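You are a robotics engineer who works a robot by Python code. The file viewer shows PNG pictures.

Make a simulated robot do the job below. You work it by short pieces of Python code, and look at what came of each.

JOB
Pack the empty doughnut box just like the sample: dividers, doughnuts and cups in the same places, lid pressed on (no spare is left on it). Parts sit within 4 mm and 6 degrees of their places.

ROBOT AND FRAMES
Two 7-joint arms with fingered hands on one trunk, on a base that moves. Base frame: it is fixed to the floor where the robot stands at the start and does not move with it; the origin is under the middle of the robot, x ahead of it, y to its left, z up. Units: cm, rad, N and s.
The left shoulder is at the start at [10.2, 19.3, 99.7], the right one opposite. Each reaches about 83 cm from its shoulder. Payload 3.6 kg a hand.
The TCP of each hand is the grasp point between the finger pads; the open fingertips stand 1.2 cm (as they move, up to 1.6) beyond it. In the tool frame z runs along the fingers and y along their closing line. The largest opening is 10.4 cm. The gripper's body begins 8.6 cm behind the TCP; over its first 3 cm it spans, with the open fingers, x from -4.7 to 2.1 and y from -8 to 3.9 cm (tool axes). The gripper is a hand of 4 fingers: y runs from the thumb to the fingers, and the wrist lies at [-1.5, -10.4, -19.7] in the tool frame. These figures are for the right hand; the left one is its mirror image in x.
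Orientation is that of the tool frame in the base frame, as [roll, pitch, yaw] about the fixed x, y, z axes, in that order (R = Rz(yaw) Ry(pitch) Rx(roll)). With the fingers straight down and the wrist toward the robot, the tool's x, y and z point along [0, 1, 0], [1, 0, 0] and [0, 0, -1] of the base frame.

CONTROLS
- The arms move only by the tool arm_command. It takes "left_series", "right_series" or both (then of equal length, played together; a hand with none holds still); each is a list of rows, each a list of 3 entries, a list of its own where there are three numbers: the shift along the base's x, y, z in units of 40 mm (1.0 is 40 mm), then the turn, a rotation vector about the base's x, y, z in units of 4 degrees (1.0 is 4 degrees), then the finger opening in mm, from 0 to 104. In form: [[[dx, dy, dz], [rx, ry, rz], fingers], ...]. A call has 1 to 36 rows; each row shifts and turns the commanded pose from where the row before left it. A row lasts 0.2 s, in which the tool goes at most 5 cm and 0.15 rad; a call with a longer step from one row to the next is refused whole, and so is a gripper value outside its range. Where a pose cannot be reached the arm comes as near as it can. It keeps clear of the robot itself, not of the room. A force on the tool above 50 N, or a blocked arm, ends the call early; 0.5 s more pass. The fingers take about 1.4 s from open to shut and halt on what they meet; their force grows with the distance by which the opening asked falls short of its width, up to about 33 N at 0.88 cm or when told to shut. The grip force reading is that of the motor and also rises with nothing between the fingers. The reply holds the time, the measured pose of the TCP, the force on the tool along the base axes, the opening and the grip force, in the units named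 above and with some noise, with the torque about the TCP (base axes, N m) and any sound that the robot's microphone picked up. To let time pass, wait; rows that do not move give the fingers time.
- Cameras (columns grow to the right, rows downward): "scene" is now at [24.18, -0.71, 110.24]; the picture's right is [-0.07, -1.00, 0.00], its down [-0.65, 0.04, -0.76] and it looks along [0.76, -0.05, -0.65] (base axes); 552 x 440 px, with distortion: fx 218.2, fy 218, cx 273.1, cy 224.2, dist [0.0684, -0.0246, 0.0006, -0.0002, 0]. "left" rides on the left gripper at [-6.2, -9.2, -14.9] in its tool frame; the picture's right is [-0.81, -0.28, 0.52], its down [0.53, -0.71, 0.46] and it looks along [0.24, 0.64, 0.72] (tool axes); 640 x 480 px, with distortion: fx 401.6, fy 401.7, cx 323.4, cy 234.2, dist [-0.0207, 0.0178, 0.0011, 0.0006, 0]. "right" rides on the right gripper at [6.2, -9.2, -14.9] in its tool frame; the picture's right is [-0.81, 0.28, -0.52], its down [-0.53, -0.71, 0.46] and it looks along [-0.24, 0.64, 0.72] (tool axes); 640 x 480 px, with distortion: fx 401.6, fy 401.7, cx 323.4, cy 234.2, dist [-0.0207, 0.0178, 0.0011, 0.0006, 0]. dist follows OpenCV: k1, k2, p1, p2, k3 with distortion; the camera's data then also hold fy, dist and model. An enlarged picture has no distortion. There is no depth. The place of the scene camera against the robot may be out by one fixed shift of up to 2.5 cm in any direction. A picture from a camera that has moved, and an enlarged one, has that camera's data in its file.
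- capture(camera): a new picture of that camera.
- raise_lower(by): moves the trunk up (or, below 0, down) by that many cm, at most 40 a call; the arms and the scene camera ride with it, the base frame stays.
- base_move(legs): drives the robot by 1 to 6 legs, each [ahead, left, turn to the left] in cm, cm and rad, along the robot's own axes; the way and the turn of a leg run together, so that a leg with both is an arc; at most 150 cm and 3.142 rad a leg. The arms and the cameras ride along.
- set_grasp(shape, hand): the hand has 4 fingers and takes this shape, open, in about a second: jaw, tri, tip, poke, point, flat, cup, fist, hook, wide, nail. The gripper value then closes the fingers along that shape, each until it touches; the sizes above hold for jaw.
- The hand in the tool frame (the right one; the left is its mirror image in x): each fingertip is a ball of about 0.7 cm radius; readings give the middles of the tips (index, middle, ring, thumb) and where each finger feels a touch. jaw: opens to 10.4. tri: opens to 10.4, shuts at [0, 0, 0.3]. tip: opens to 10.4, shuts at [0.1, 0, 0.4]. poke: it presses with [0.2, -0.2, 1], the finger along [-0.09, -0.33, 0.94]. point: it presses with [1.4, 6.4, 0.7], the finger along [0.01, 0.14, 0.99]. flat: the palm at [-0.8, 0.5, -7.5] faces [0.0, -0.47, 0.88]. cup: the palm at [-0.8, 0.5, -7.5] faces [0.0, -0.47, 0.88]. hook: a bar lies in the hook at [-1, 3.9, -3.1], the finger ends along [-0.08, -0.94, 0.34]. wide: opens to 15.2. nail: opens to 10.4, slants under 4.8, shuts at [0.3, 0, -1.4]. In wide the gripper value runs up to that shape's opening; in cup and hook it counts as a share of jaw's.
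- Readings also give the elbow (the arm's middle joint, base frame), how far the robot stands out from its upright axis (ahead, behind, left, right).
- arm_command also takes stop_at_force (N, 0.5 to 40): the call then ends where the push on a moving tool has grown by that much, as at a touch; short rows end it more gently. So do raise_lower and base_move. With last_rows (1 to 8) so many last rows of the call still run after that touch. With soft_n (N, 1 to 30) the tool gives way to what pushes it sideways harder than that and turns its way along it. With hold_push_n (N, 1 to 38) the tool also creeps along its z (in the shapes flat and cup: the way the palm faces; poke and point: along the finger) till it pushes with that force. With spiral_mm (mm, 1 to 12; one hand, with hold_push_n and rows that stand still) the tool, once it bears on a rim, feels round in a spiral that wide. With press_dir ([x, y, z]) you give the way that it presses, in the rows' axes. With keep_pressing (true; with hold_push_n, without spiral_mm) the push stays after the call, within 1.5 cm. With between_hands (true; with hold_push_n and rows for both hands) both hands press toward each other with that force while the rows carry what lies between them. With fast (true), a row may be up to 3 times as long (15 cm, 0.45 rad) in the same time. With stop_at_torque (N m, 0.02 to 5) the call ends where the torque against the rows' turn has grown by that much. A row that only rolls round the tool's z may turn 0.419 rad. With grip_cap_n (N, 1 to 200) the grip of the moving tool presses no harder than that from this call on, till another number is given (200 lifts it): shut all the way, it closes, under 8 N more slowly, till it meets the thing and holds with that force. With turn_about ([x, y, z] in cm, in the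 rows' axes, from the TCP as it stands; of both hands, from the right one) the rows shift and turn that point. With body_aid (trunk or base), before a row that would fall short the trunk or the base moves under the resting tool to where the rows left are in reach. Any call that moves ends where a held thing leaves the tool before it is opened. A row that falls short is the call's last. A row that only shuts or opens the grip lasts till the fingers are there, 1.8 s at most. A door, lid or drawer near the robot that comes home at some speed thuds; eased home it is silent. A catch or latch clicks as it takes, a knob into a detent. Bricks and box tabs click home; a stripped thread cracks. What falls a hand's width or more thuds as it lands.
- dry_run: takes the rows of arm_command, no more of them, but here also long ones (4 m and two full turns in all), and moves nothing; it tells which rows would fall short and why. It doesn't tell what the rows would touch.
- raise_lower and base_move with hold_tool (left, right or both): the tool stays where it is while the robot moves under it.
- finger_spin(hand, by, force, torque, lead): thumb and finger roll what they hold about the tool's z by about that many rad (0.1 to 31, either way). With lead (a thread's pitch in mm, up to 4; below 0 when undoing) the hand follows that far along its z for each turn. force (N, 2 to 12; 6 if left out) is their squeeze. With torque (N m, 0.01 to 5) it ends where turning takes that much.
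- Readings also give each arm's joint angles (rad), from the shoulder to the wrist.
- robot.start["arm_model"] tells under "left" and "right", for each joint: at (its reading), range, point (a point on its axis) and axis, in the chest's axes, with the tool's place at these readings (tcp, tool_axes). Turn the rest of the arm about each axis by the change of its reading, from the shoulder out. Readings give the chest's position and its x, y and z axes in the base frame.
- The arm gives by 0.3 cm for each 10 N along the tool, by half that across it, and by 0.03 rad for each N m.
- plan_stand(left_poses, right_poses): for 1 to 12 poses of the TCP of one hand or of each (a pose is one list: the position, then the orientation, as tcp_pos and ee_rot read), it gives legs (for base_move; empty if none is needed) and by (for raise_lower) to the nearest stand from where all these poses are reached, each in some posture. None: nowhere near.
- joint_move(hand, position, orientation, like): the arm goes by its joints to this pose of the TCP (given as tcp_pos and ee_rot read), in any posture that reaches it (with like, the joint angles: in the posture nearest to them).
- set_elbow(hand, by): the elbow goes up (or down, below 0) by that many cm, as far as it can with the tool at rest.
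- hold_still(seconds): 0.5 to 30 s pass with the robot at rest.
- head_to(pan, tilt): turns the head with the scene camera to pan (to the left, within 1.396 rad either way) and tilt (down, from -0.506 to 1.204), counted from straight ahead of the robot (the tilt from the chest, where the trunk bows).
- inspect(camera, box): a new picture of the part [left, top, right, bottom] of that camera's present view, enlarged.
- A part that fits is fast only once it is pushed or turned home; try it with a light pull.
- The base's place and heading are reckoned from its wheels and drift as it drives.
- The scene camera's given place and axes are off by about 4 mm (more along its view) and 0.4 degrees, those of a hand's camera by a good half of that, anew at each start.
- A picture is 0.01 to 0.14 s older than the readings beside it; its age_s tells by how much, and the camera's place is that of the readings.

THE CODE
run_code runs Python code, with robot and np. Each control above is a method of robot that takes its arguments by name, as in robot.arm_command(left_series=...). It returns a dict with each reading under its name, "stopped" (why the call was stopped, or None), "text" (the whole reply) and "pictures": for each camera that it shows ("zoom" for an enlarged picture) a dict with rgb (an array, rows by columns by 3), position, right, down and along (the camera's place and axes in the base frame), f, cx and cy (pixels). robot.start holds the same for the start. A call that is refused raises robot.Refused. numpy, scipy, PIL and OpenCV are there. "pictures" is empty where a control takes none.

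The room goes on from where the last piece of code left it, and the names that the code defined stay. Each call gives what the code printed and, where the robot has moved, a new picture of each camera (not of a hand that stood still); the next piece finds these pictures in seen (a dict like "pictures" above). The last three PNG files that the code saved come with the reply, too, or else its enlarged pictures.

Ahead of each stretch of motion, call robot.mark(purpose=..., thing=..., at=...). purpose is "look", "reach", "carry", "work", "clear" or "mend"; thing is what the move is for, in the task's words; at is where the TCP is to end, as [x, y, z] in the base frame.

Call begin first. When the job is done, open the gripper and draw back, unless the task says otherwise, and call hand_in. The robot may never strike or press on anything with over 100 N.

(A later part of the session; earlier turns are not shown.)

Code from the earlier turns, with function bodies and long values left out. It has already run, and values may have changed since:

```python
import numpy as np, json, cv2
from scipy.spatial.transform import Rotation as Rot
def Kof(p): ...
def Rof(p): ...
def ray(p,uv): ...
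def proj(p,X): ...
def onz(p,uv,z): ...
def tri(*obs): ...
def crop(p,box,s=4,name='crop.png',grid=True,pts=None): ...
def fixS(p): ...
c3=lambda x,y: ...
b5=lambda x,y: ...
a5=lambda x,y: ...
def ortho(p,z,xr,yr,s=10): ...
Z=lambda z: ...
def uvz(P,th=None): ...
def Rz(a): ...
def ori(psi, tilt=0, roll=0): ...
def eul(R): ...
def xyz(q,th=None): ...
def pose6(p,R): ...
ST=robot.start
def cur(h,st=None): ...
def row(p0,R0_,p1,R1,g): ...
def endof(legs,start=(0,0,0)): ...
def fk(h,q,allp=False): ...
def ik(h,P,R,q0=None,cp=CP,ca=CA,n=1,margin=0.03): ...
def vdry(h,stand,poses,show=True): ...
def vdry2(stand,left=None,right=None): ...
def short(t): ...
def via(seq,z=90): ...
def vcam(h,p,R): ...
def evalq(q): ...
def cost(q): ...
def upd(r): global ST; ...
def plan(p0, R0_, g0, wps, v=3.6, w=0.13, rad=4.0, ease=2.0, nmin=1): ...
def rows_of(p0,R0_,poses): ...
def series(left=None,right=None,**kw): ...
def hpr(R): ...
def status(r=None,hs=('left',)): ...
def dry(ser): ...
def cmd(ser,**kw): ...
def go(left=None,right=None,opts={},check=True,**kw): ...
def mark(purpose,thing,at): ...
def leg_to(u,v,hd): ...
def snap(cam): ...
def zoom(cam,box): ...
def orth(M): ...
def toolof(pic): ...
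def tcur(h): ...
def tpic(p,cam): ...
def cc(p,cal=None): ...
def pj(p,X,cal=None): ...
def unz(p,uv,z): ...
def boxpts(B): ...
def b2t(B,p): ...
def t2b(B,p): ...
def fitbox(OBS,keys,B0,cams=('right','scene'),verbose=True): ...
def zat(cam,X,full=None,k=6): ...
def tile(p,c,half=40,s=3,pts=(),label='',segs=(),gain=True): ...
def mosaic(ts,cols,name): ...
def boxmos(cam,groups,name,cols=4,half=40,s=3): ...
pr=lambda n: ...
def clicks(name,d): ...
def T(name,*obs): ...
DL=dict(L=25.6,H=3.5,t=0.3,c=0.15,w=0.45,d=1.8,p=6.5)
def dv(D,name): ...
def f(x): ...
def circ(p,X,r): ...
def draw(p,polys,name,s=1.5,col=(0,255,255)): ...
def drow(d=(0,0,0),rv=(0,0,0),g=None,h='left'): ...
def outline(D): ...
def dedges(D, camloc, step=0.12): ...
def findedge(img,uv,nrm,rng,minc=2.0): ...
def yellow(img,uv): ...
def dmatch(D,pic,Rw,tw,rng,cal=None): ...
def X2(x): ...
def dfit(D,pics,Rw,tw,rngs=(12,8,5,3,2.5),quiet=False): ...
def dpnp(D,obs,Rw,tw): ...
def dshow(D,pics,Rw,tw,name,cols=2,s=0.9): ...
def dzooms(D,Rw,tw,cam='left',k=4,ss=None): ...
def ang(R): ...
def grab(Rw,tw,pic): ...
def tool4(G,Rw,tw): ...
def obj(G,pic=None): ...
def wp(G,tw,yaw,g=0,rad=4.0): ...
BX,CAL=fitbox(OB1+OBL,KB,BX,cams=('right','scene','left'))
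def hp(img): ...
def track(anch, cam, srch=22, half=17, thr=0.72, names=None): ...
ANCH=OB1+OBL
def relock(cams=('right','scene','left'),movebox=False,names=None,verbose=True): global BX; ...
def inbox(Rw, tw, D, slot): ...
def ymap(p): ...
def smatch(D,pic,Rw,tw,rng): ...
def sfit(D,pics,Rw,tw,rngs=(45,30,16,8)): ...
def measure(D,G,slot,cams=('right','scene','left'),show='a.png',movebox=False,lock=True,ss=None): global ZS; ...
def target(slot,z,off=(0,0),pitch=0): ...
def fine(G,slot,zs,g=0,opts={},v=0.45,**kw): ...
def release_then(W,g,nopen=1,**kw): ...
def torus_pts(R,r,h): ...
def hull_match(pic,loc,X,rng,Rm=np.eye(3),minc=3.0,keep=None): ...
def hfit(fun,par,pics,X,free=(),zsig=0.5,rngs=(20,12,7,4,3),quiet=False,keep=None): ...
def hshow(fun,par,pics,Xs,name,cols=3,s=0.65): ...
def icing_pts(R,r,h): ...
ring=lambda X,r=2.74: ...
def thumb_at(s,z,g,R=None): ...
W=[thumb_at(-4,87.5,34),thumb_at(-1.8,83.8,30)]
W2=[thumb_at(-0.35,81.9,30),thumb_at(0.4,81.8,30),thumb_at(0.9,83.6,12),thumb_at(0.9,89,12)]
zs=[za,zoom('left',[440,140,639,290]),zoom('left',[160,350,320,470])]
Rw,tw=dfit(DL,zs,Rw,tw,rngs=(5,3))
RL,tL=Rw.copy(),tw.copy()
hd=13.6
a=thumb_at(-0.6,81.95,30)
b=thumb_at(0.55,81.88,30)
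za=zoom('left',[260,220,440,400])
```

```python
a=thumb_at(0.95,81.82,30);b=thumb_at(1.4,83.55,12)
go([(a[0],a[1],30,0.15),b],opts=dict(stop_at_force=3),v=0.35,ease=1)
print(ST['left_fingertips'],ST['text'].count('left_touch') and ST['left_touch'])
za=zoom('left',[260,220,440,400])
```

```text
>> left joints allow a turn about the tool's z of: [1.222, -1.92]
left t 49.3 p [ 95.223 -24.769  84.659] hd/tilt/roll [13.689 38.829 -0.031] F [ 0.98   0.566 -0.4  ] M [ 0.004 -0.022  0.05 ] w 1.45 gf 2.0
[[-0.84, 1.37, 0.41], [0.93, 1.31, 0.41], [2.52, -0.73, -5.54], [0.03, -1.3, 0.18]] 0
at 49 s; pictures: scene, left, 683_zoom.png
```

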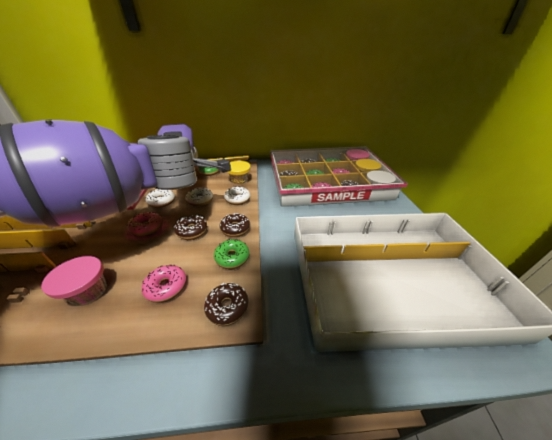

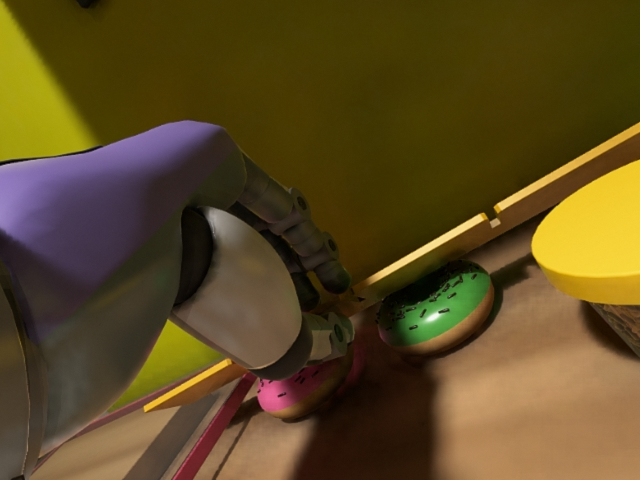

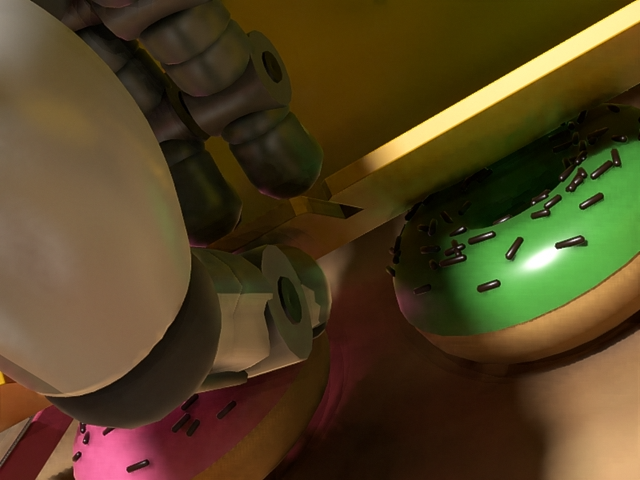

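```python
L7=snap('left')
Rg=RL@Rot.from_euler('x',-35,degrees=True).as_matrix()
print(Rg)
Rw,tw=dpnp(DL,[(za,dv(DL,'+2T'),(333,199)),(za,dv(DL,'+2B'),(362,209)),(za,dv(DL,'-2B'),(345,219)),(L7,dv(DL,'+3T'),(497,213)),(L7,dv(DL,'+3B'),(500,223)),(L7,dv(DL,'-Tc'),(145,412)),(L7,dv(DL,'-B'),(182,405))],Rg,tL)
zs=[za,zoom('left',[450,110,639,252]),zoom('left',[130,335,290,455])]
Rw,tw=dfit(DL,zs,Rw,tw,rngs=(8,5,3));dshow(DL,zs,Rw,tw,'a.png',cols=3,s=0.65)
G=grab(Rw,tw,za);print(Rw,tw);print('in tool',G[0],'slotted edge',G[0]@[-1.6,0,3.4]+G[1],'bottom',G[0]@[-1.6,0,0]+G[1])
```

```text
[[ 0.234  0.557 -0.797]
 [-0.972  0.14  -0.188]
 [ 0.007  0.819  0.574]]
pnp [ 1.6 -2.1 -0.2  0.1 -2.8  0.8  3.1 -0.  -2.   2.5 -3.7  2.5  6.7 -1.7]
fit n 405 med 0.24 in<1 0.98 sd [0.023 0.014 0.01  0.032 0.045 0.095]
[[ 0.178  0.566 -0.805]
 [-0.984  0.103 -0.145]
 [ 0.001  0.818  0.575]] [ 97.437 -26.093  83.091]
in tool [[-0.998 -0.034  0.049]
 [-0.047  0.96  -0.276]
 [-0.038 -0.277 -0.96 ]] slotted edge [-0.045 -0.407 -0.837] bottom [-0.213  0.53   2.427]
at 49 s; pictures: a.png
```

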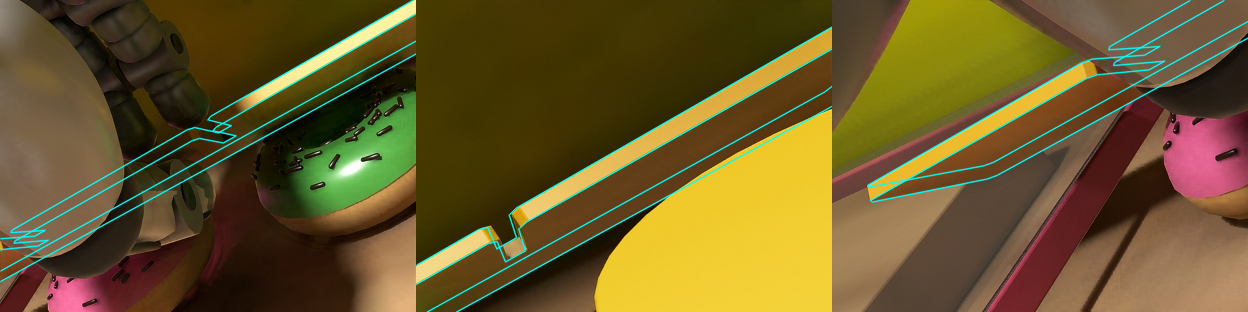

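```python
r=cmd({'left_series':[drow((-0.05,0,0.15),g=8),drow((-0.05,0,0.15),g=4),drow((0,0,0.15),g=1),drow(g=1),drow(g=1)]},grip_cap_n=12);status(r);print(ST['left_fingertips'],ST['text'].count('left_touch') and ST['left_touch'])
def inhand(D,G,show='a.png',rngs=(45,30,16,8)):
    Rw,tw=obj(G);zs=dzooms(D,Rw,tw);Rw,tw=obj(G,zs[0]);Rw,tw=sfit(D,zs,Rw,tw,rngs);Rw,tw=dfit(D,zs,Rw,tw,rngs=(5,3,2.5))
    if show: dshow(D,zs,Rw,tw,show,cols=3,s=0.65)
    G=grab(Rw,tw,zs[0]);print('in tool: angles',ang(np.diag([-1,1,-1.])@G[0]),'top mid',G[0]@[0,0,3.4]+G[1],'| world',ang(Rw),tw);return G
G=inhand(DL,G)
```

```text
>> left joints allow a turn about the tool's z of: [1.222, -1.92]
left t 50.8 p [ 95.073 -24.685  84.975] hd/tilt/roll [13.553 38.887  0.054] F [-0.033 -0.509  0.4  ] M [-0.007  0.012  0.04 ] w 0.64 gf 12.4
[[-0.82, 0.7, 0.36], [0.94, 0.9, 0.29], [2.43, -0.65, -6.35], [0.06, -0.55, 0.14]] [[-0.76, 0.13, 0.36], [0.93, 0.27, 0.36], None, [-0.06, -0.06, 0.06]]
fit n 248 med 0.09 in<1 1.0 sd [0.1   0.189 0.059 0.083 0.282 0.126]
in tool: angles [-0.914 -1.05   0.455] top mid [0.903 1.424 1.641] | world [-77.817  -0.189  39.335] [ 99.049 -22.859  81.962]
at 51 s; pictures: scene, left, a.png
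```

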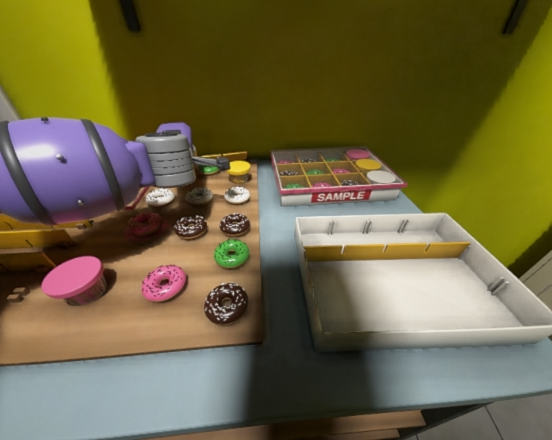

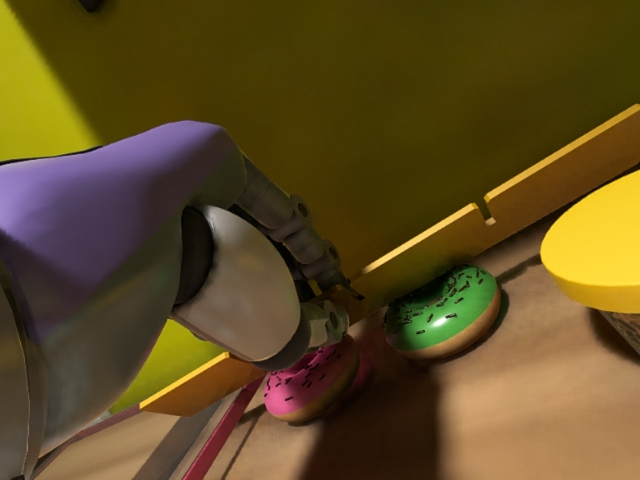

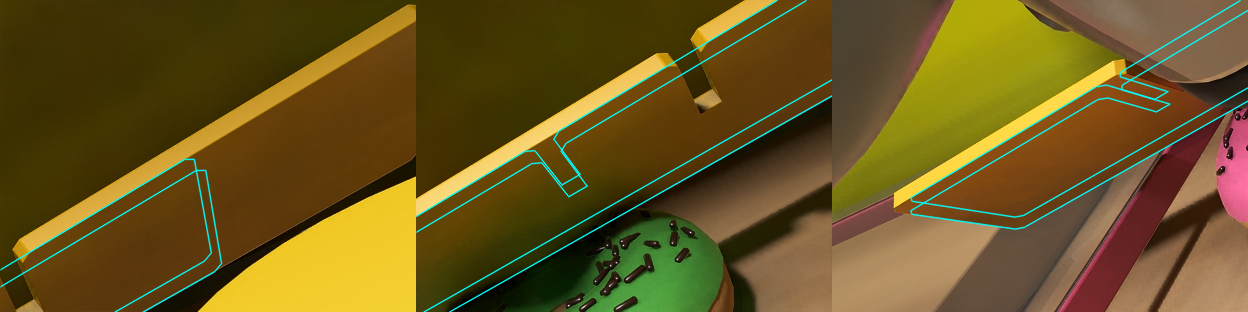

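```python
def inhand_pts(D,pts,Rw,tw,show='a.png'):
    Lp=snap('left');Rw,tw=dpnp(D,[(Lp,dv(D,n),uv) for n,uv in pts.items()],Rw,tw)
    zs=dzooms(D,Rw,tw);Rw,tw=dfit(D,zs,Rw,tw,rngs=(10,7,5,3,2.5))
    if show: dshow(D,zs,Rw,tw,show,cols=3,s=0.65)
    G=grab(Rw,tw,zs[0]);print('in tool: angles',ang(np.diag([-1,1,-1.])@G[0]),'top mid',G[0]@[0,0,3.4]+G[1],'| world',ang(Rw),tw);return G
G=inhand_pts(DL,{'+3T':(488,201),'+3B':(496,222),'+2B':(364,297),'-Tc':(141,410),'-B':(190,417),'-1T':(222,358)},Rw,tw)
```

```text
pnp [ 0.7 -1.4 -1.1  0.6 -0.1  1.5 -0.9 -0.2  0.4 -0.6  1.   0.3]
fit n 398 med 0.07 in<1 0.99 sd [0.018 0.005 0.009 0.02  0.074 0.095]
in tool: angles [-0.801 -0.863  0.554] top mid [-1.596  0.094 -0.824] | world [-77.612  -0.115  39.435] [ 97.126 -25.882  83.047]
at 51 s; pictures: a.png
```

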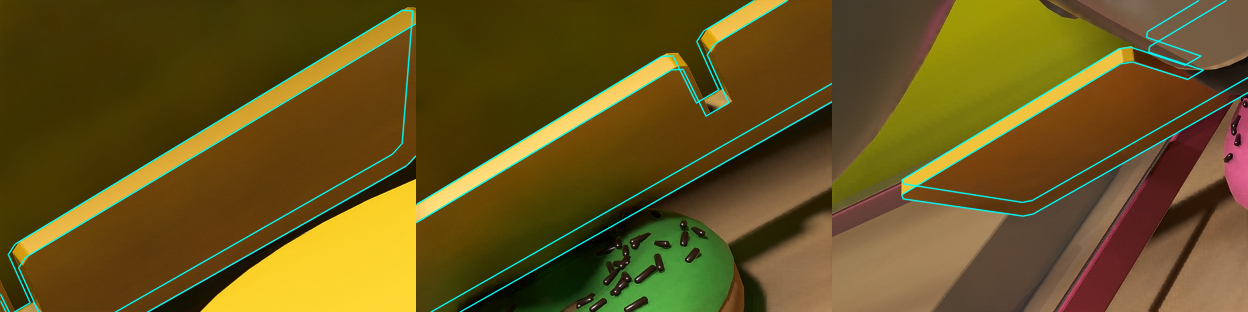

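```python
p0,R0_=tcur('left')
mark('carry','far long divider',[58.5,-59,87.7])
go([(p0+[0,0,2.0],R0_,1,1.0),(p0+[-0.3,0,4.2],ori(12,33,0),1)],v=0.9,w=0.05,ease=1)
print(ST['left_fingertips'],ST['text'].count('left_touch') and ST['left_touch'])
def inhand2(D,G,show='a.png'):
    Rw,tw=obj(G);zs=dzooms(D,Rw,tw);Rw,tw=obj(G,zs[0]);Rw,tw=dfit(D,zs,Rw,tw,rngs=(12,8,5,3,2.5))
    if show: dshow(D,zs,Rw,tw,show,cols=3,s=0.65)
    G=grab(Rw,tw,zs[0]);print('in tool: angles',ang(np.diag([-1,1,-1.])@G[0]),'top mid',G[0]@[0,0,3.4]+G[1],'| world',ang(Rw),tw);return G
G=inhand2(DL,G)
```

```text
>> left joints allow a turn about the tool's z of: [0.873, -1.745]
left t 52.5 p [ 94.801 -24.761  89.368] hd/tilt/roll [11.981 32.992 -0.118] F [0.181 0.676 0.8  ] M [-0.022 -0.004  0.01 ] w 0.63 gf 11.9
[[-0.82, 0.7, 0.36], [0.96, 0.66, 0.32], [2.54, -0.42, -6.57], [0.06, -0.55, 0.14]] [[-0.74, 0.21, 0.32], [0.92, 0.19, 0.32], None, [-0.03, -0.08, 0.2]]
fit n 245 med 0.12 in<1 0.8 sd [0.018 0.008 0.011 0.079 0.077 0.158]
in tool: angles [ 3.728  4.8   -1.265] top mid [-1.903  0.357 -0.33 ] | world [-72.282   1.883  31.659] [ 96.983 -25.963  86.95 ]
at 52 s; pictures: scene, left, a.png
```

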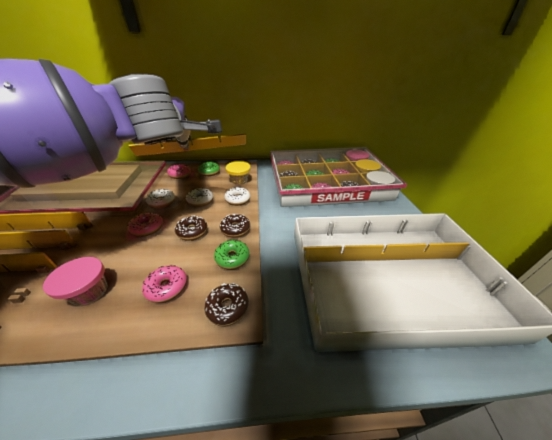

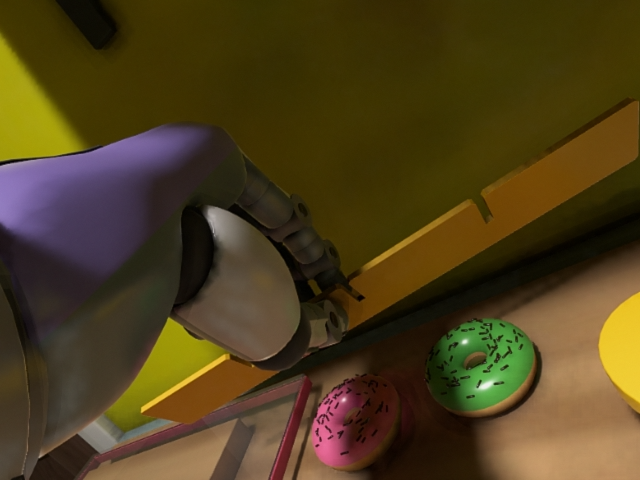

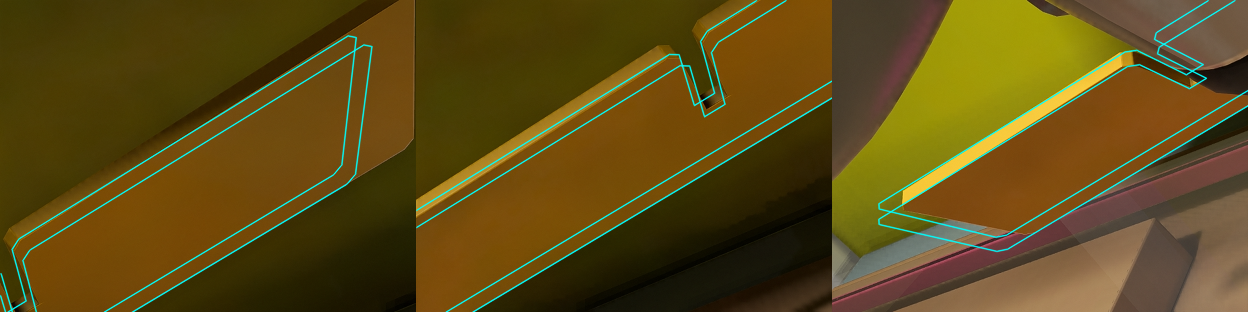

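```python
G=inhand_pts(DL,{'+T':(637,103),'+3T':(485,197),'+3B':(494,218),'+2B':(364,297),'-Tc':(141,412),'-B':(190,423),'-1T':(222,359)},Rw,tw)
slotN=b2t(BX,[-3.25,0,0])
p0,R0_=tcur('left')
def wpR(G,tw,yaw,tilt,g=1,rad=4.0):
    p,R=tool4(G,Rz(np.radians(yaw))@Rot.from_euler('x',tilt,degrees=True).as_matrix(),tw);return (p,R,g,rad)
W=[wpR(G,[80,-36,87.5],-86,12,rad=10),wpR(G,[slotN[0]+1,slotN[1]+2.5,87.2],BX['yaw']-90,0),wpR(G,[slotN[0],slotN[1],85.1],BX['yaw']-90,0)]
for w in W: print(w[0],hpr(w[1]))
ser=series(W+[wpR(G,[slotN[0],slotN[1],80.3],BX['yaw']-90,0)],v=2.4,w=0.07,ease=3);print(len(ser['left_series']),dry(ser))
```

```text
pnp [-0.6 -0.7  1.  -1.5 -0.4  2.1 -0.2  1.1 -1.2  0.5  0.6 -1.4  0.8 -0.1]
fit n 467 med 0.07 in<1 0.93 sd [0.007 0.003 0.005 0.017 0.041 0.047]
in tool: angles [ 0.593 -1.113 -2.972] top mid [-1.656  0.176 -0.829] | world [-78.128  -1.375  30.028] [ 96.527 -26.161  87.219]
[ 79.23  -34.377  90.015] [ 3.714 14.963  1.228]
[ 59.368 -56.346  89.796] [-1.701  2.961  1.142]
[ 58.368 -58.846  87.696] [-1.701  2.961  1.142]
27 every row is in reach
at 52 s; pictures: scene, a.png
```

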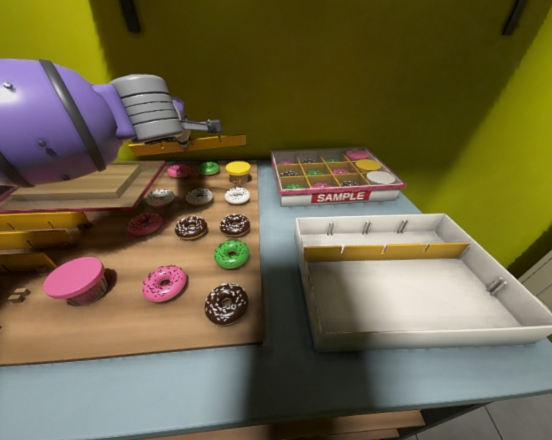

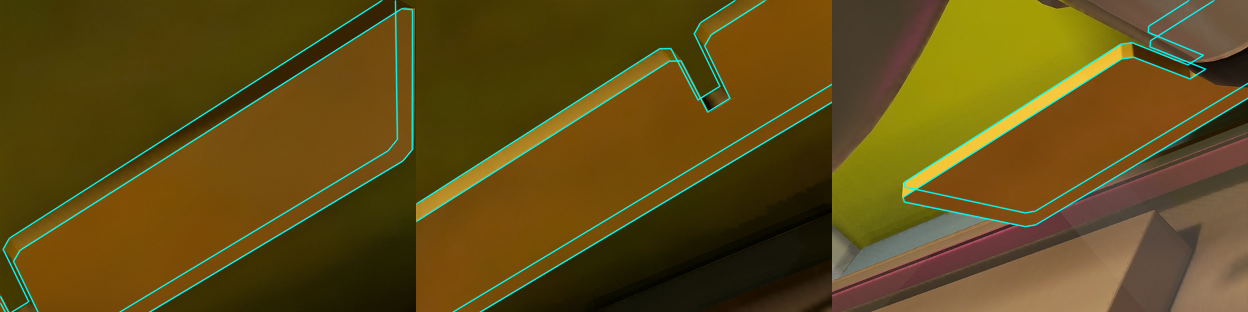

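```python
mark('carry','far long divider',W[-1][0])
go(W,v=2.4,w=0.07,ease=3)
print(ST['left_fingertips'],ST['text'].count('left_touch') and ST['left_touch'])
OBL2=clicks('b.png',dict(Rna=(107,146),Rnb=(234,241),Lna=(492,109),Lnb=(499,264),F3a=(761,213),F3b=(859,162),FR=(160,511),Rfb=(532,541)))
ANCH=OBL2+ANCH
cal0=CAL['left'].copy();BXs=dict(BX)
SIG={'left':[.4]*3+[.3]*3,'right':[.3]*3+[.25]*3,'scene':[.5]*3+[.4]*3}
_,cal=fitbox(OBL2,[],BX,cams=('left',));CALB=cal['left'];CAL['left']=CALB
```

```text
>> left joints allow a turn about the tool's z of: [3.142, -0.698]
left t 57.7 p [ 58.289 -58.78   87.726] hd/tilt/roll [-1.212  2.675  1.269] F [-0.547  0.664 -0.6  ] M [-0.017  0.015 -0.01 ] w 0.64 gf 12.4
[[-0.82, 0.7, 0.36], [0.96, 0.66, 0.32], [2.54, -0.42, -6.57], [0.06, -0.55, 0.14]] [[-0.81, 0.24, 0.32], [0.97, 0.12, 0.32], None, [-0.03, -0.07, 0.11]]
{'u': 61.701, 'v': -60.588, 'yaw': -1.166, 'z': 79.7, 'W': 19.789, 'L': 26.244, 'H': 4.727, 'hr': 3.721, 'pu': 6.499, 'pv': 6.508, 's': 0.698, 'iw': 0.458, 'il': 0.45} {'left': array([ 0.081,  0.019, -0.018, -0.233, -0.274,  0.195]), 'right': array([-0.028,  0.02 , -0.133,  0.071, -0.122,  0.069]), 'scene': array([-0.072, -0.082,  0.225, -0.241, -0.16 ,  0.474])}
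[('Rna', 'l', [-1.4, -0.6]), ('Rnb', 'l', [-1.0, -0.5]), ('Lna', 'l', [-0.2, 0.3]), ('Lnb', 'l', [0.1, 0.9]), ('F3a', 'l', [0.2, 0.4]), ('F3b', 'l', [0.1, -0.1]), ('FR', 'l', [3.9, -0.9]), ('Rfb', 'l', [-0.6, 0.4])]
at 58 s; pictures: scene, left
```

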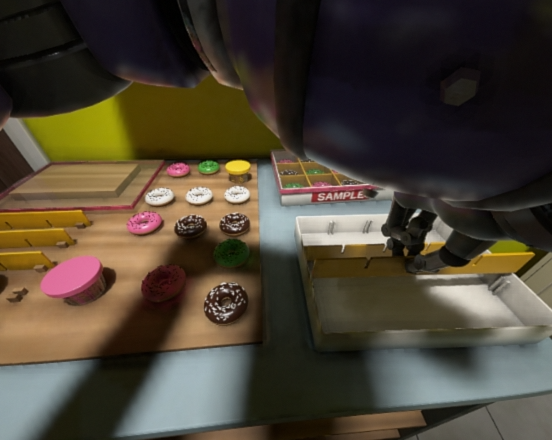

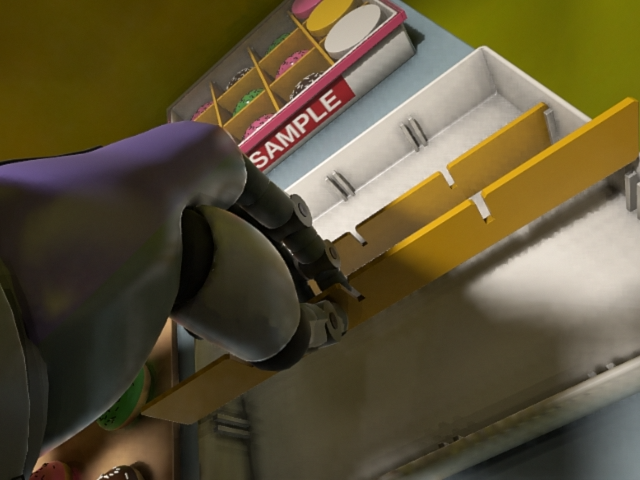

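```python
SL=((-3.25,0),-90)
def measure(D,G,slot,cams=('right','scene','left'),show='a.png',movebox=False,lock=True,ss=None,sil=True,names=None):
    global ZS
    if lock: relock(cams,movebox,names)
    Rw,tw=obj(G);zs=dzooms(D,Rw,tw,'left',ss=ss)
    Rw,tw=obj(G,zs[0])
    if sil: Rw,tw=sfit(D,zs,Rw,tw,rngs=(24,14,8))
    Rw,tw=dfit(D,zs,Rw,tw,rngs=(5,3,2.5) if sil else (8,5,3,2.5),quiet=True);print('left only: ',end='');inbox(Rw,tw,D,slot)
    h=D['L']/2
    for c in cams:
        if c!='left': zs+=dzooms(D,Rw,tw,c,5,(h-2.5,-h+2.5))
    if sil: Rw,tw=sfit(D,zs,Rw,tw,rngs=(14,8))
    Rw,tw=dfit(D,zs,Rw,tw,rngs=(4,3,2.5) if sil else (7,4,3,2.5));print('all: ',end='');inbox(Rw,tw,D,slot)
    if show: dshow(D,zs,Rw,tw,show,cols=3,s=0.65)
    ZS=zs
    return Rw,tw,grab(Rw,tw,zs[0])
G0=G
Rw,tw,G=measure(DL,G,SL,movebox=True)
```

```text
right ['FL', 'FR', 'NR', 'F1a', 'F1b', 'F2a', 'F2b', 'F3a', 'F3b', 'N1a', 'N1b', 'N2b', 'N3a', 'N3b', 'Lna'] of 15 rms 0.98 [-0.031  0.019 -0.135  0.072 -0.112  0.071]
scene ['FL', 'F1a', 'F1b', 'F2a', 'F2b', 'Rnb'] of 6 rms 0.25 [-0.069 -0.071  0.235 -0.24  -0.158  0.465]
left [] of 0 rms -1.00 [ 0.081  0.019 -0.018 -0.233 -0.274  0.195]
box moved [0.002 0.019 0.011]
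left only: along 0.054 | across +end -0.010 -end -0.138 | z +end 85.36 -end 85.38 | yaw,pitch,tilt [0.288 0.024 0.117]
fit n 593 med 0.25 in<1 0.94 sd [0.002 0.002 0.002 0.019 0.038 0.012]
all: along -0.025 | across +end 0.083 -end -0.100 | z +end 85.21 -end 85.30 | yaw,pitch,tilt [ 0.411  0.19  -0.19 ]
at 58 s; pictures: a.png
```

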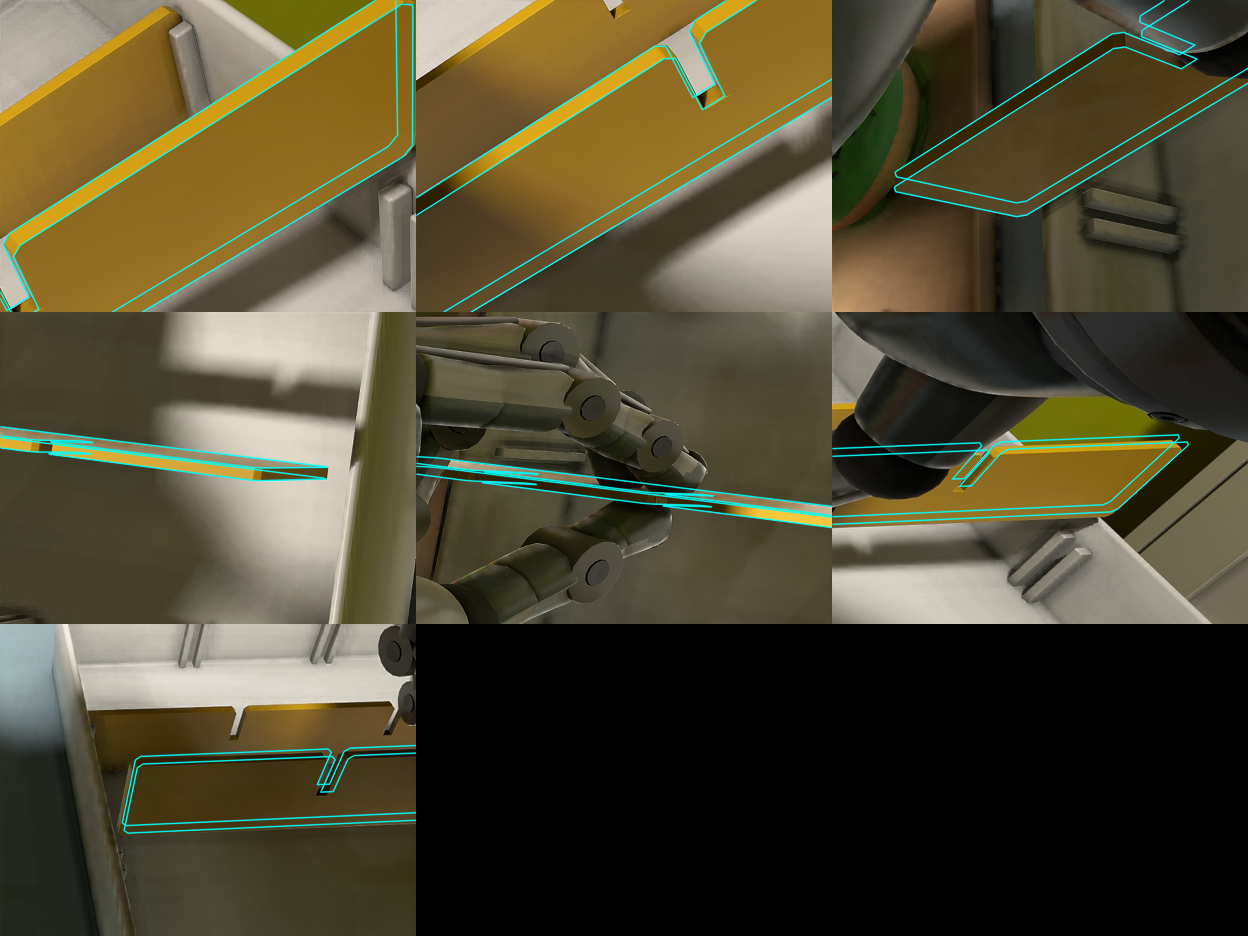

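```python
boxmos('left',[pr('Rn'),pr('Ln'),pr('F3'),['FR'],['Rfb'],pr('F2')],'b.png',cols=3,half=90,s=2)
```

```text
at 58 s; pictures: b.png
```

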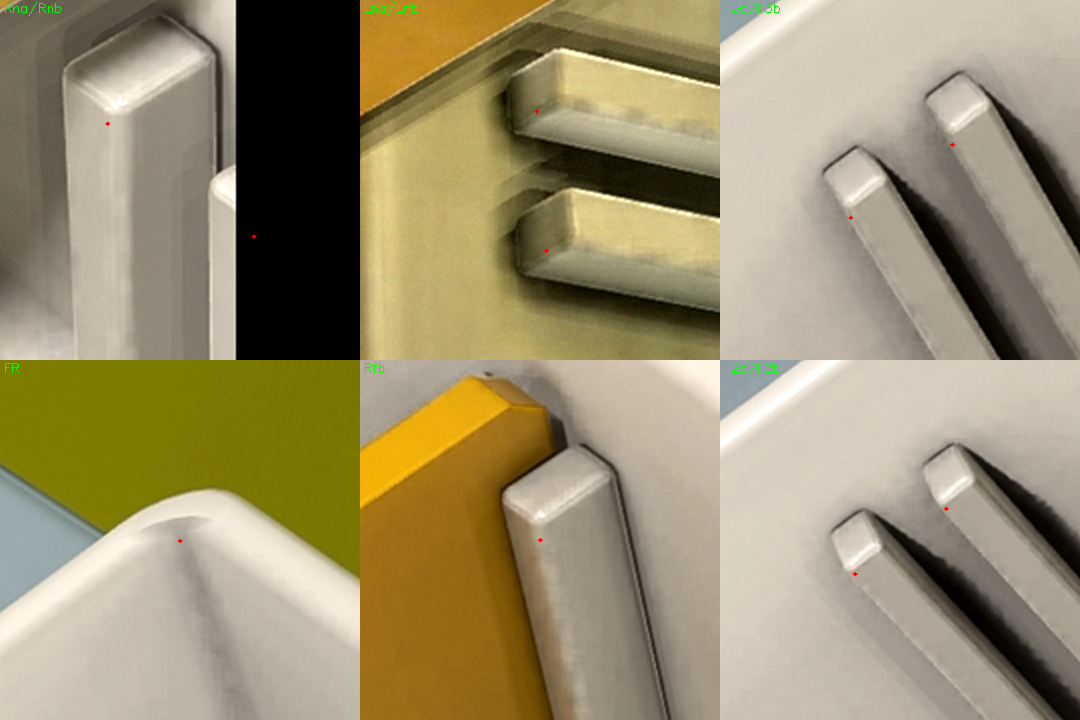

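```python
OBL3=clicks('b.png',dict(Rna=(141,63),Lna=(536,90),Lnb=(546,231),F3a=(854,176),F3b=(958,102),Rfb=(560,485),F2a=(857,539),F2b=(949,474)))
ANCH=OBL3+ANCH
_,cal=fitbox(OBL3,[],BX,cams=('left',));CAL['left']=cal['left']
Rw,tw,G=measure(DL,G0,SL,lock=False)
```

```text
{'u': 61.703, 'v': -60.569, 'yaw': -1.156, 'z': 79.7, 'W': 19.789, 'L': 26.244, 'H': 4.727, 'hr': 3.721, 'pu': 6.499, 'pv': 6.508, 's': 0.698, 'iw': 0.458, 'il': 0.45} {'left': array([ 0.129,  0.154,  0.133, -0.14 , -0.147,  0.062]), 'right': array([-0.031,  0.019, -0.135,  0.072, -0.112,  0.071]), 'scene': array([-0.069, -0.071,  0.235, -0.24 , -0.158,  0.465])}
[('Rna', 'l', [0.2, 0.4]), ('Lna', 'l', [0.2, 0.1]), ('Lnb', 'l', [0.0, -0.5]), ('F3a', 'l', [0.8, -0.0]), ('F3b', 'l', [-0.1, 0.1]), ('Rfb', 'l', [-0.1, -0.6]), ('F2a', 'l', [-0.5, 0.6]), ('F2b', 'l', [-0.7, 0.1])]
left only: along -0.055 | across +end -0.049 -end -0.170 | z +end 85.18 -end 85.25 | yaw,pitch,tilt [0.271 0.168 0.169]
fit n 865 med 0.31 in<1 0.89 sd [0.002 0.004 0.003 0.021 0.032 0.014]
all: along -0.132 | across +end 0.050 -end -0.105 | z +end 85.01 -end 85.14 | yaw,pitch,tilt [ 0.348  0.293 -0.221]
at 58 s; pictures: a.png
```

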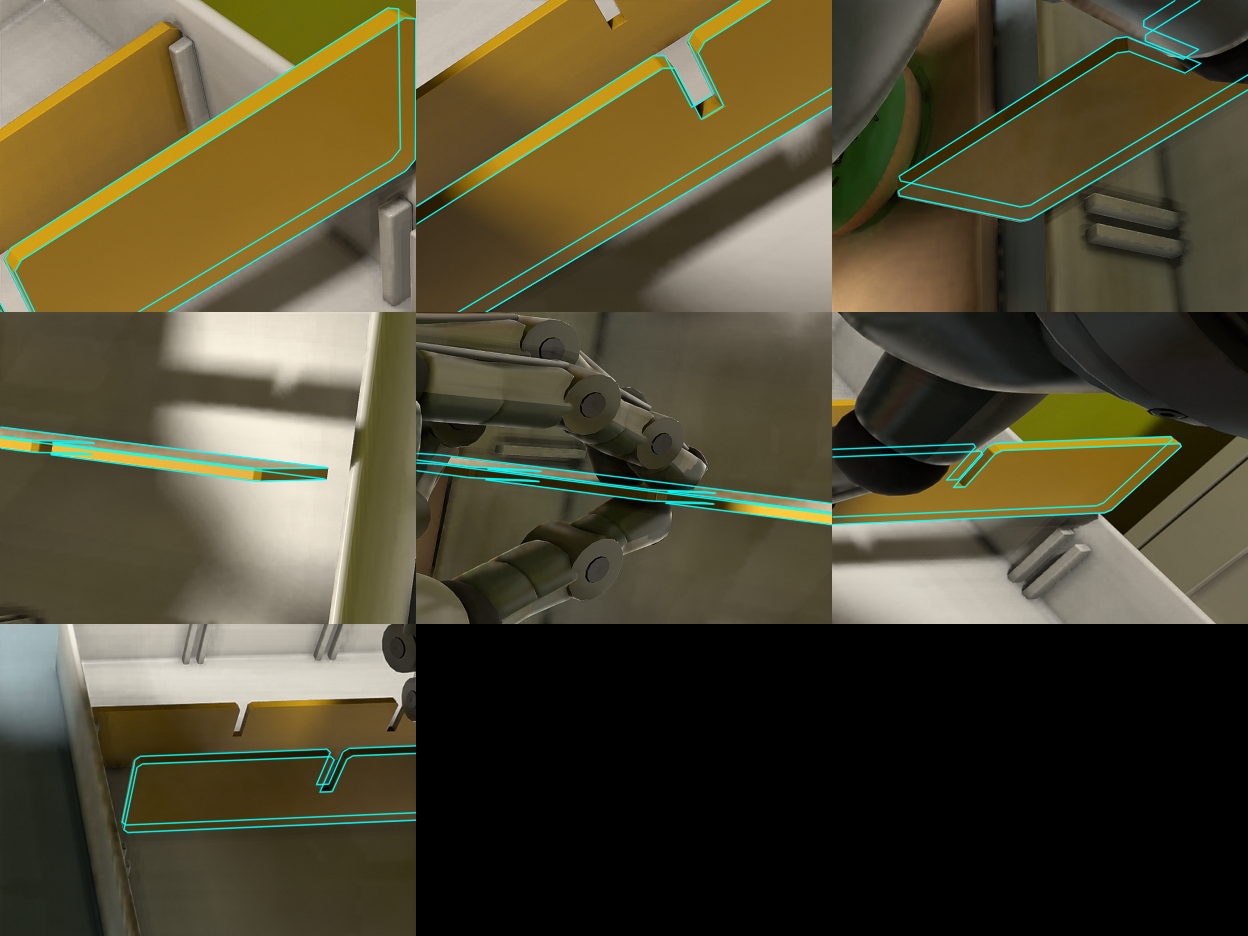

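```python
r=fine(G,SL,[84.75,83.7],g=1,opts=dict(stop_at_force=2.5))
Rw,tw,G=measure(DL,G,SL,movebox=True)
```

```text
>> left joints allow a turn about the tool's z of: [3.142, -0.698]
left t 59.2 p [ 58.392 -58.834  86.203] hd/tilt/roll [-1.891  3.304  0.802] F [ 0.066  1.018 -1.   ] M [ 0.019 -0.005  0.   ] w 0.64 gf 12.4
right ['FL', 'NR', 'F1a', 'F1b', 'F2a', 'F2b', 'F3a', 'F3b', 'N1a', 'N1b', 'N2b', 'N3a', 'N3b'] of 14 rms 0.72 [-0.037  0.012 -0.14   0.075 -0.114  0.065]
scene ['FL', 'F1a', 'F1b', 'F2a', 'F2b'] of 5 rms 0.39 [-0.064 -0.072  0.23  -0.242 -0.164  0.47 ]
left ['Lnb', 'F3a', 'F3b', 'Rfb', 'F2a', 'F2b', 'FR'] of 7 rms 1.64 [ 0.064  0.123  0.014 -0.125 -0.403  0.247]
box moved [-0.007 -0.002 -0.014]
left only: along 0.150 | across +end -0.191 -end -0.037 | z +end 83.98 -end 83.72 | yaw,pitch,tilt [-0.345 -0.571  0.572]
fit n 724 med 0.28 in<1 0.9 sd [0.002 0.003 0.002 0.017 0.032 0.011]
all: along 0.012 | across +end -0.045 -end 0.035 | z +end 83.74 -end 83.58 | yaw,pitch,tilt [-0.18  -0.366 -0.057]
at 59 s; pictures: scene, left, a.png
```

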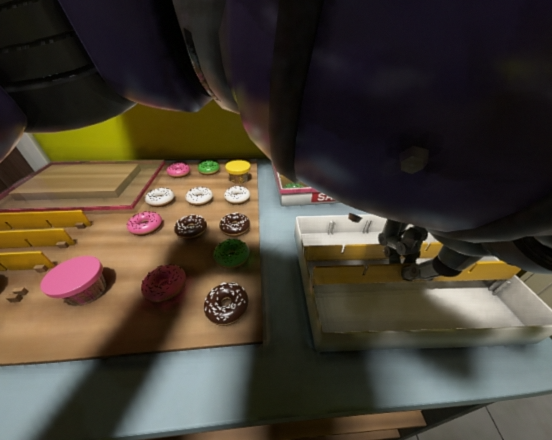

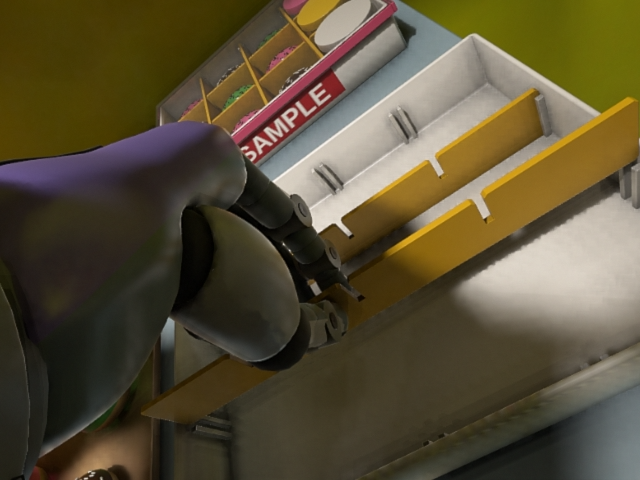

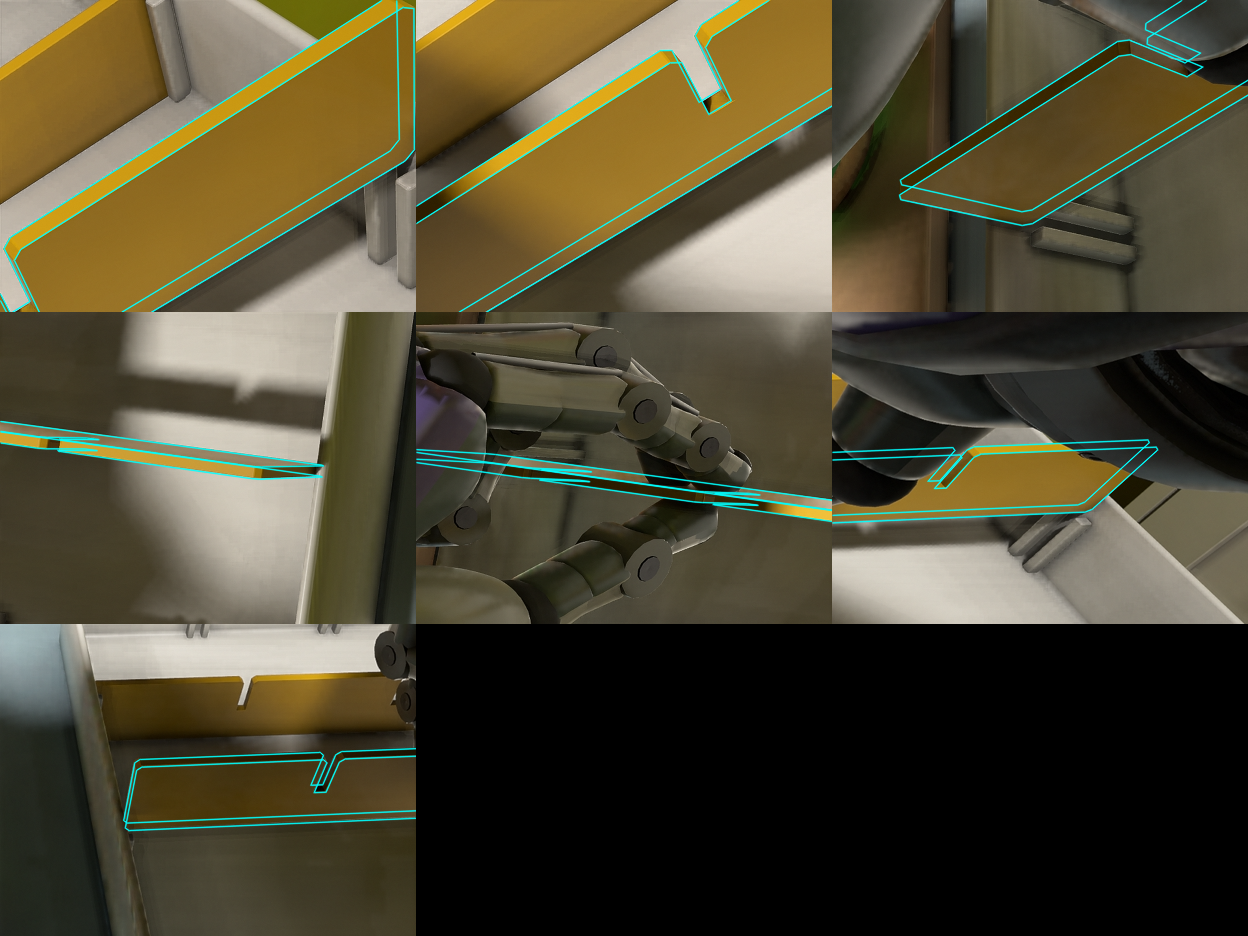

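```python
r=fine(G,SL,[83.55,82.7],g=1,opts=dict(stop_at_force=2.5),v=0.3)
Rw,tw,G2=measure(DL,G,SL,movebox=True)
```

```text
>> left joints allow a turn about the tool's z of: [3.142, -0.524]
left t 60.5 p [ 58.379 -58.821  85.248] hd/tilt/roll [-1.69   3.268  1.265] F [-0.952  1.083 -0.3  ] M [-0.051  0.003  0.02 ] w 0.64 gf 12.2
right ['FL', 'NR', 'F1a', 'F1b', 'F2a', 'F2b', 'F3a', 'F3b', 'N1a', 'N1b', 'N2b', 'N3a', 'N3b'] of 14 rms 0.86 [-0.039  0.024 -0.135  0.088 -0.113  0.077]
scene ['FL', 'F1a', 'F1b', 'Rnb'] of 4 rms 0.34 [-0.059 -0.06   0.255 -0.236 -0.155  0.469]
left ['F3a', 'F3b', 'Rfb', 'F2a', 'F2b', 'FR'] of 6 rms 1.43 [-0.023  0.13  -0.005 -0.227 -0.624  0.032]
box moved [-0.015 -0.012  0.026]
left only: along 0.102 | across +end -0.181 -end 0.027 | z +end 83.28 -end 82.52 | yaw,pitch,tilt [-0.466 -1.694  0.066]
fit n 706 med 0.32 in<1 0.86 sd [0.002 0.004 0.003 0.022 0.03  0.015]
all: along 0.007 | across +end -0.043 -end 0.059 | z +end 83.06 -end 82.46 | yaw,pitch,tilt [-0.227 -1.335 -0.327]
at 61 s; pictures: scene, left, a.png
```

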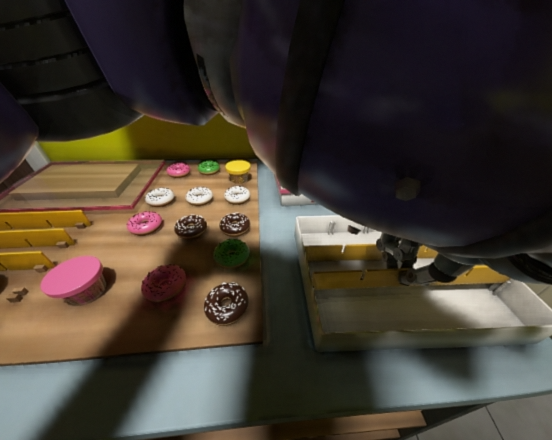

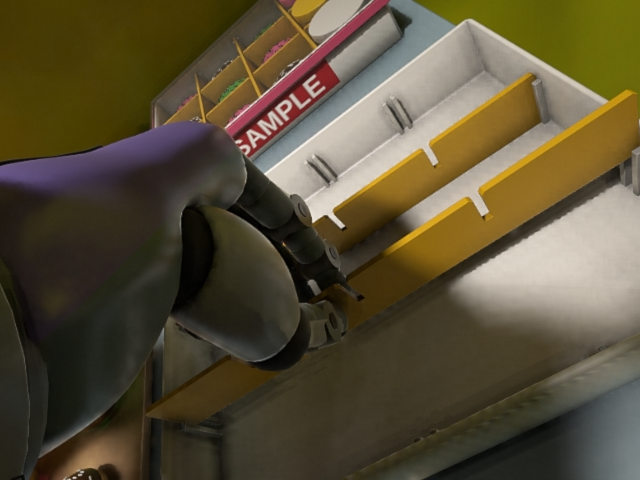

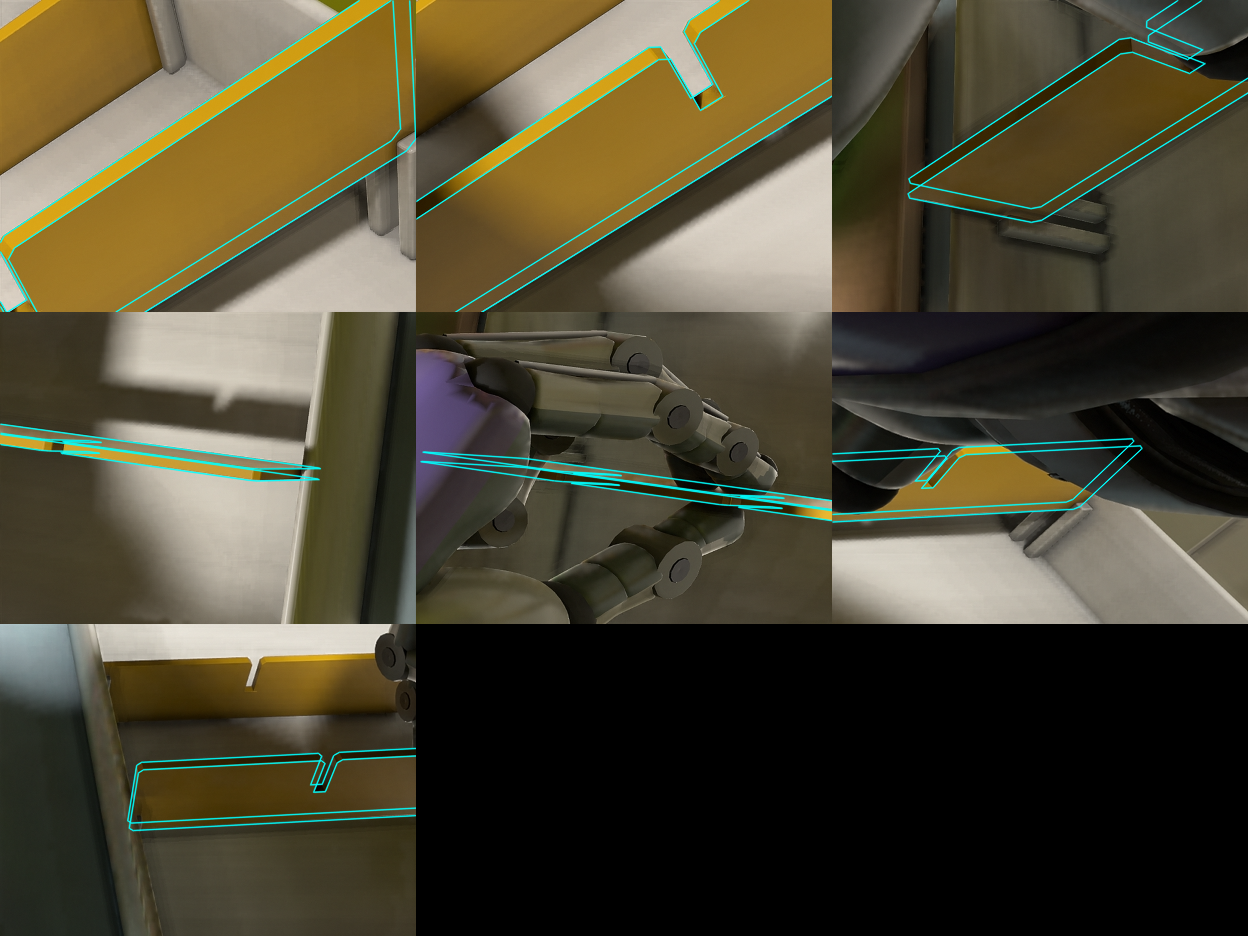

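```python
X=Rw@np.array([12.6,0,0.2])+tw
a=zat('left',X);b=zat('scene',X);c=zat('right',X)
mosaic([tile(p,pj(p,X),70,3)[0] for p in (a,b,c)],3,'b.png')
```

```text
at 61 s; pictures: b.png
```

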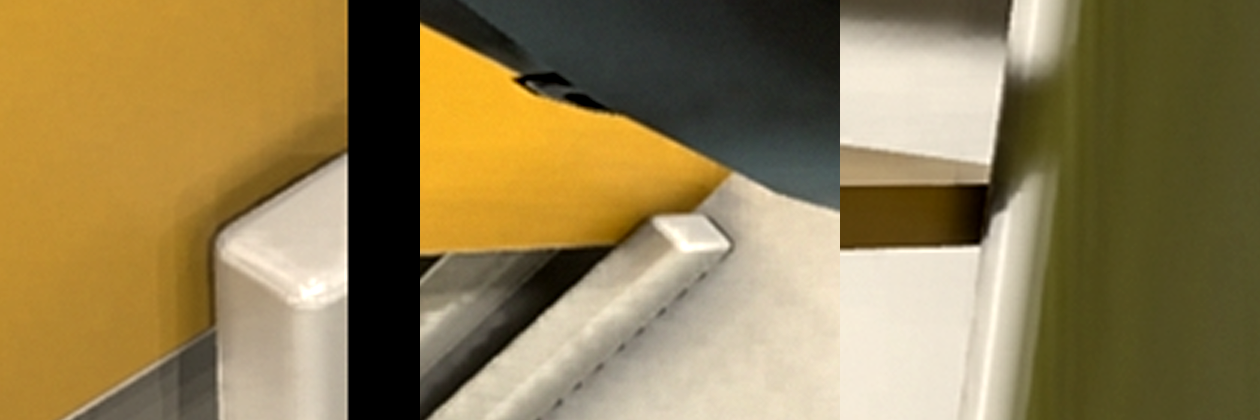

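```python
G=G2
r=fine(G,SL,[82.3,80.15],g=1,opts=dict(stop_at_force=4),v=0.45)
Rw,tw=obj(G);inbox(Rw,tw,DL,SL)
za=zoom('left',[440,80,639,230]);zb=zoom('left',[120,330,280,450])
```

```text
STOPPED stopped in row 7 (left hand): the force on the tool changed by as much as was asked; the commanded pose now lies on the row's line, as far along as the tool got
>> left joints allow a turn about the tool's z of: [3.142, -0.349] | stopped in row 7 (left hand): the force on the tool changed by as much as was asked; the commanded pose now lies on the row's line, as far along as the tool got
left t 62.6 p [ 58.378 -58.815  83.041] hd/tilt/roll [-1.467  3.244  2.53 ] F [ 0.193 -0.052  1.9  ] M [-0.01   0.003  0.03 ] w 0.67 gf 12.1
along -0.055 | across +end 0.012 -end 0.013 | z +end 80.53 -end 80.50 | yaw,pitch,tilt [-0.003 -0.07  -0.344]
at 63 s; pictures: scene, left, 888_zoom.png, 889_zoom.png
```

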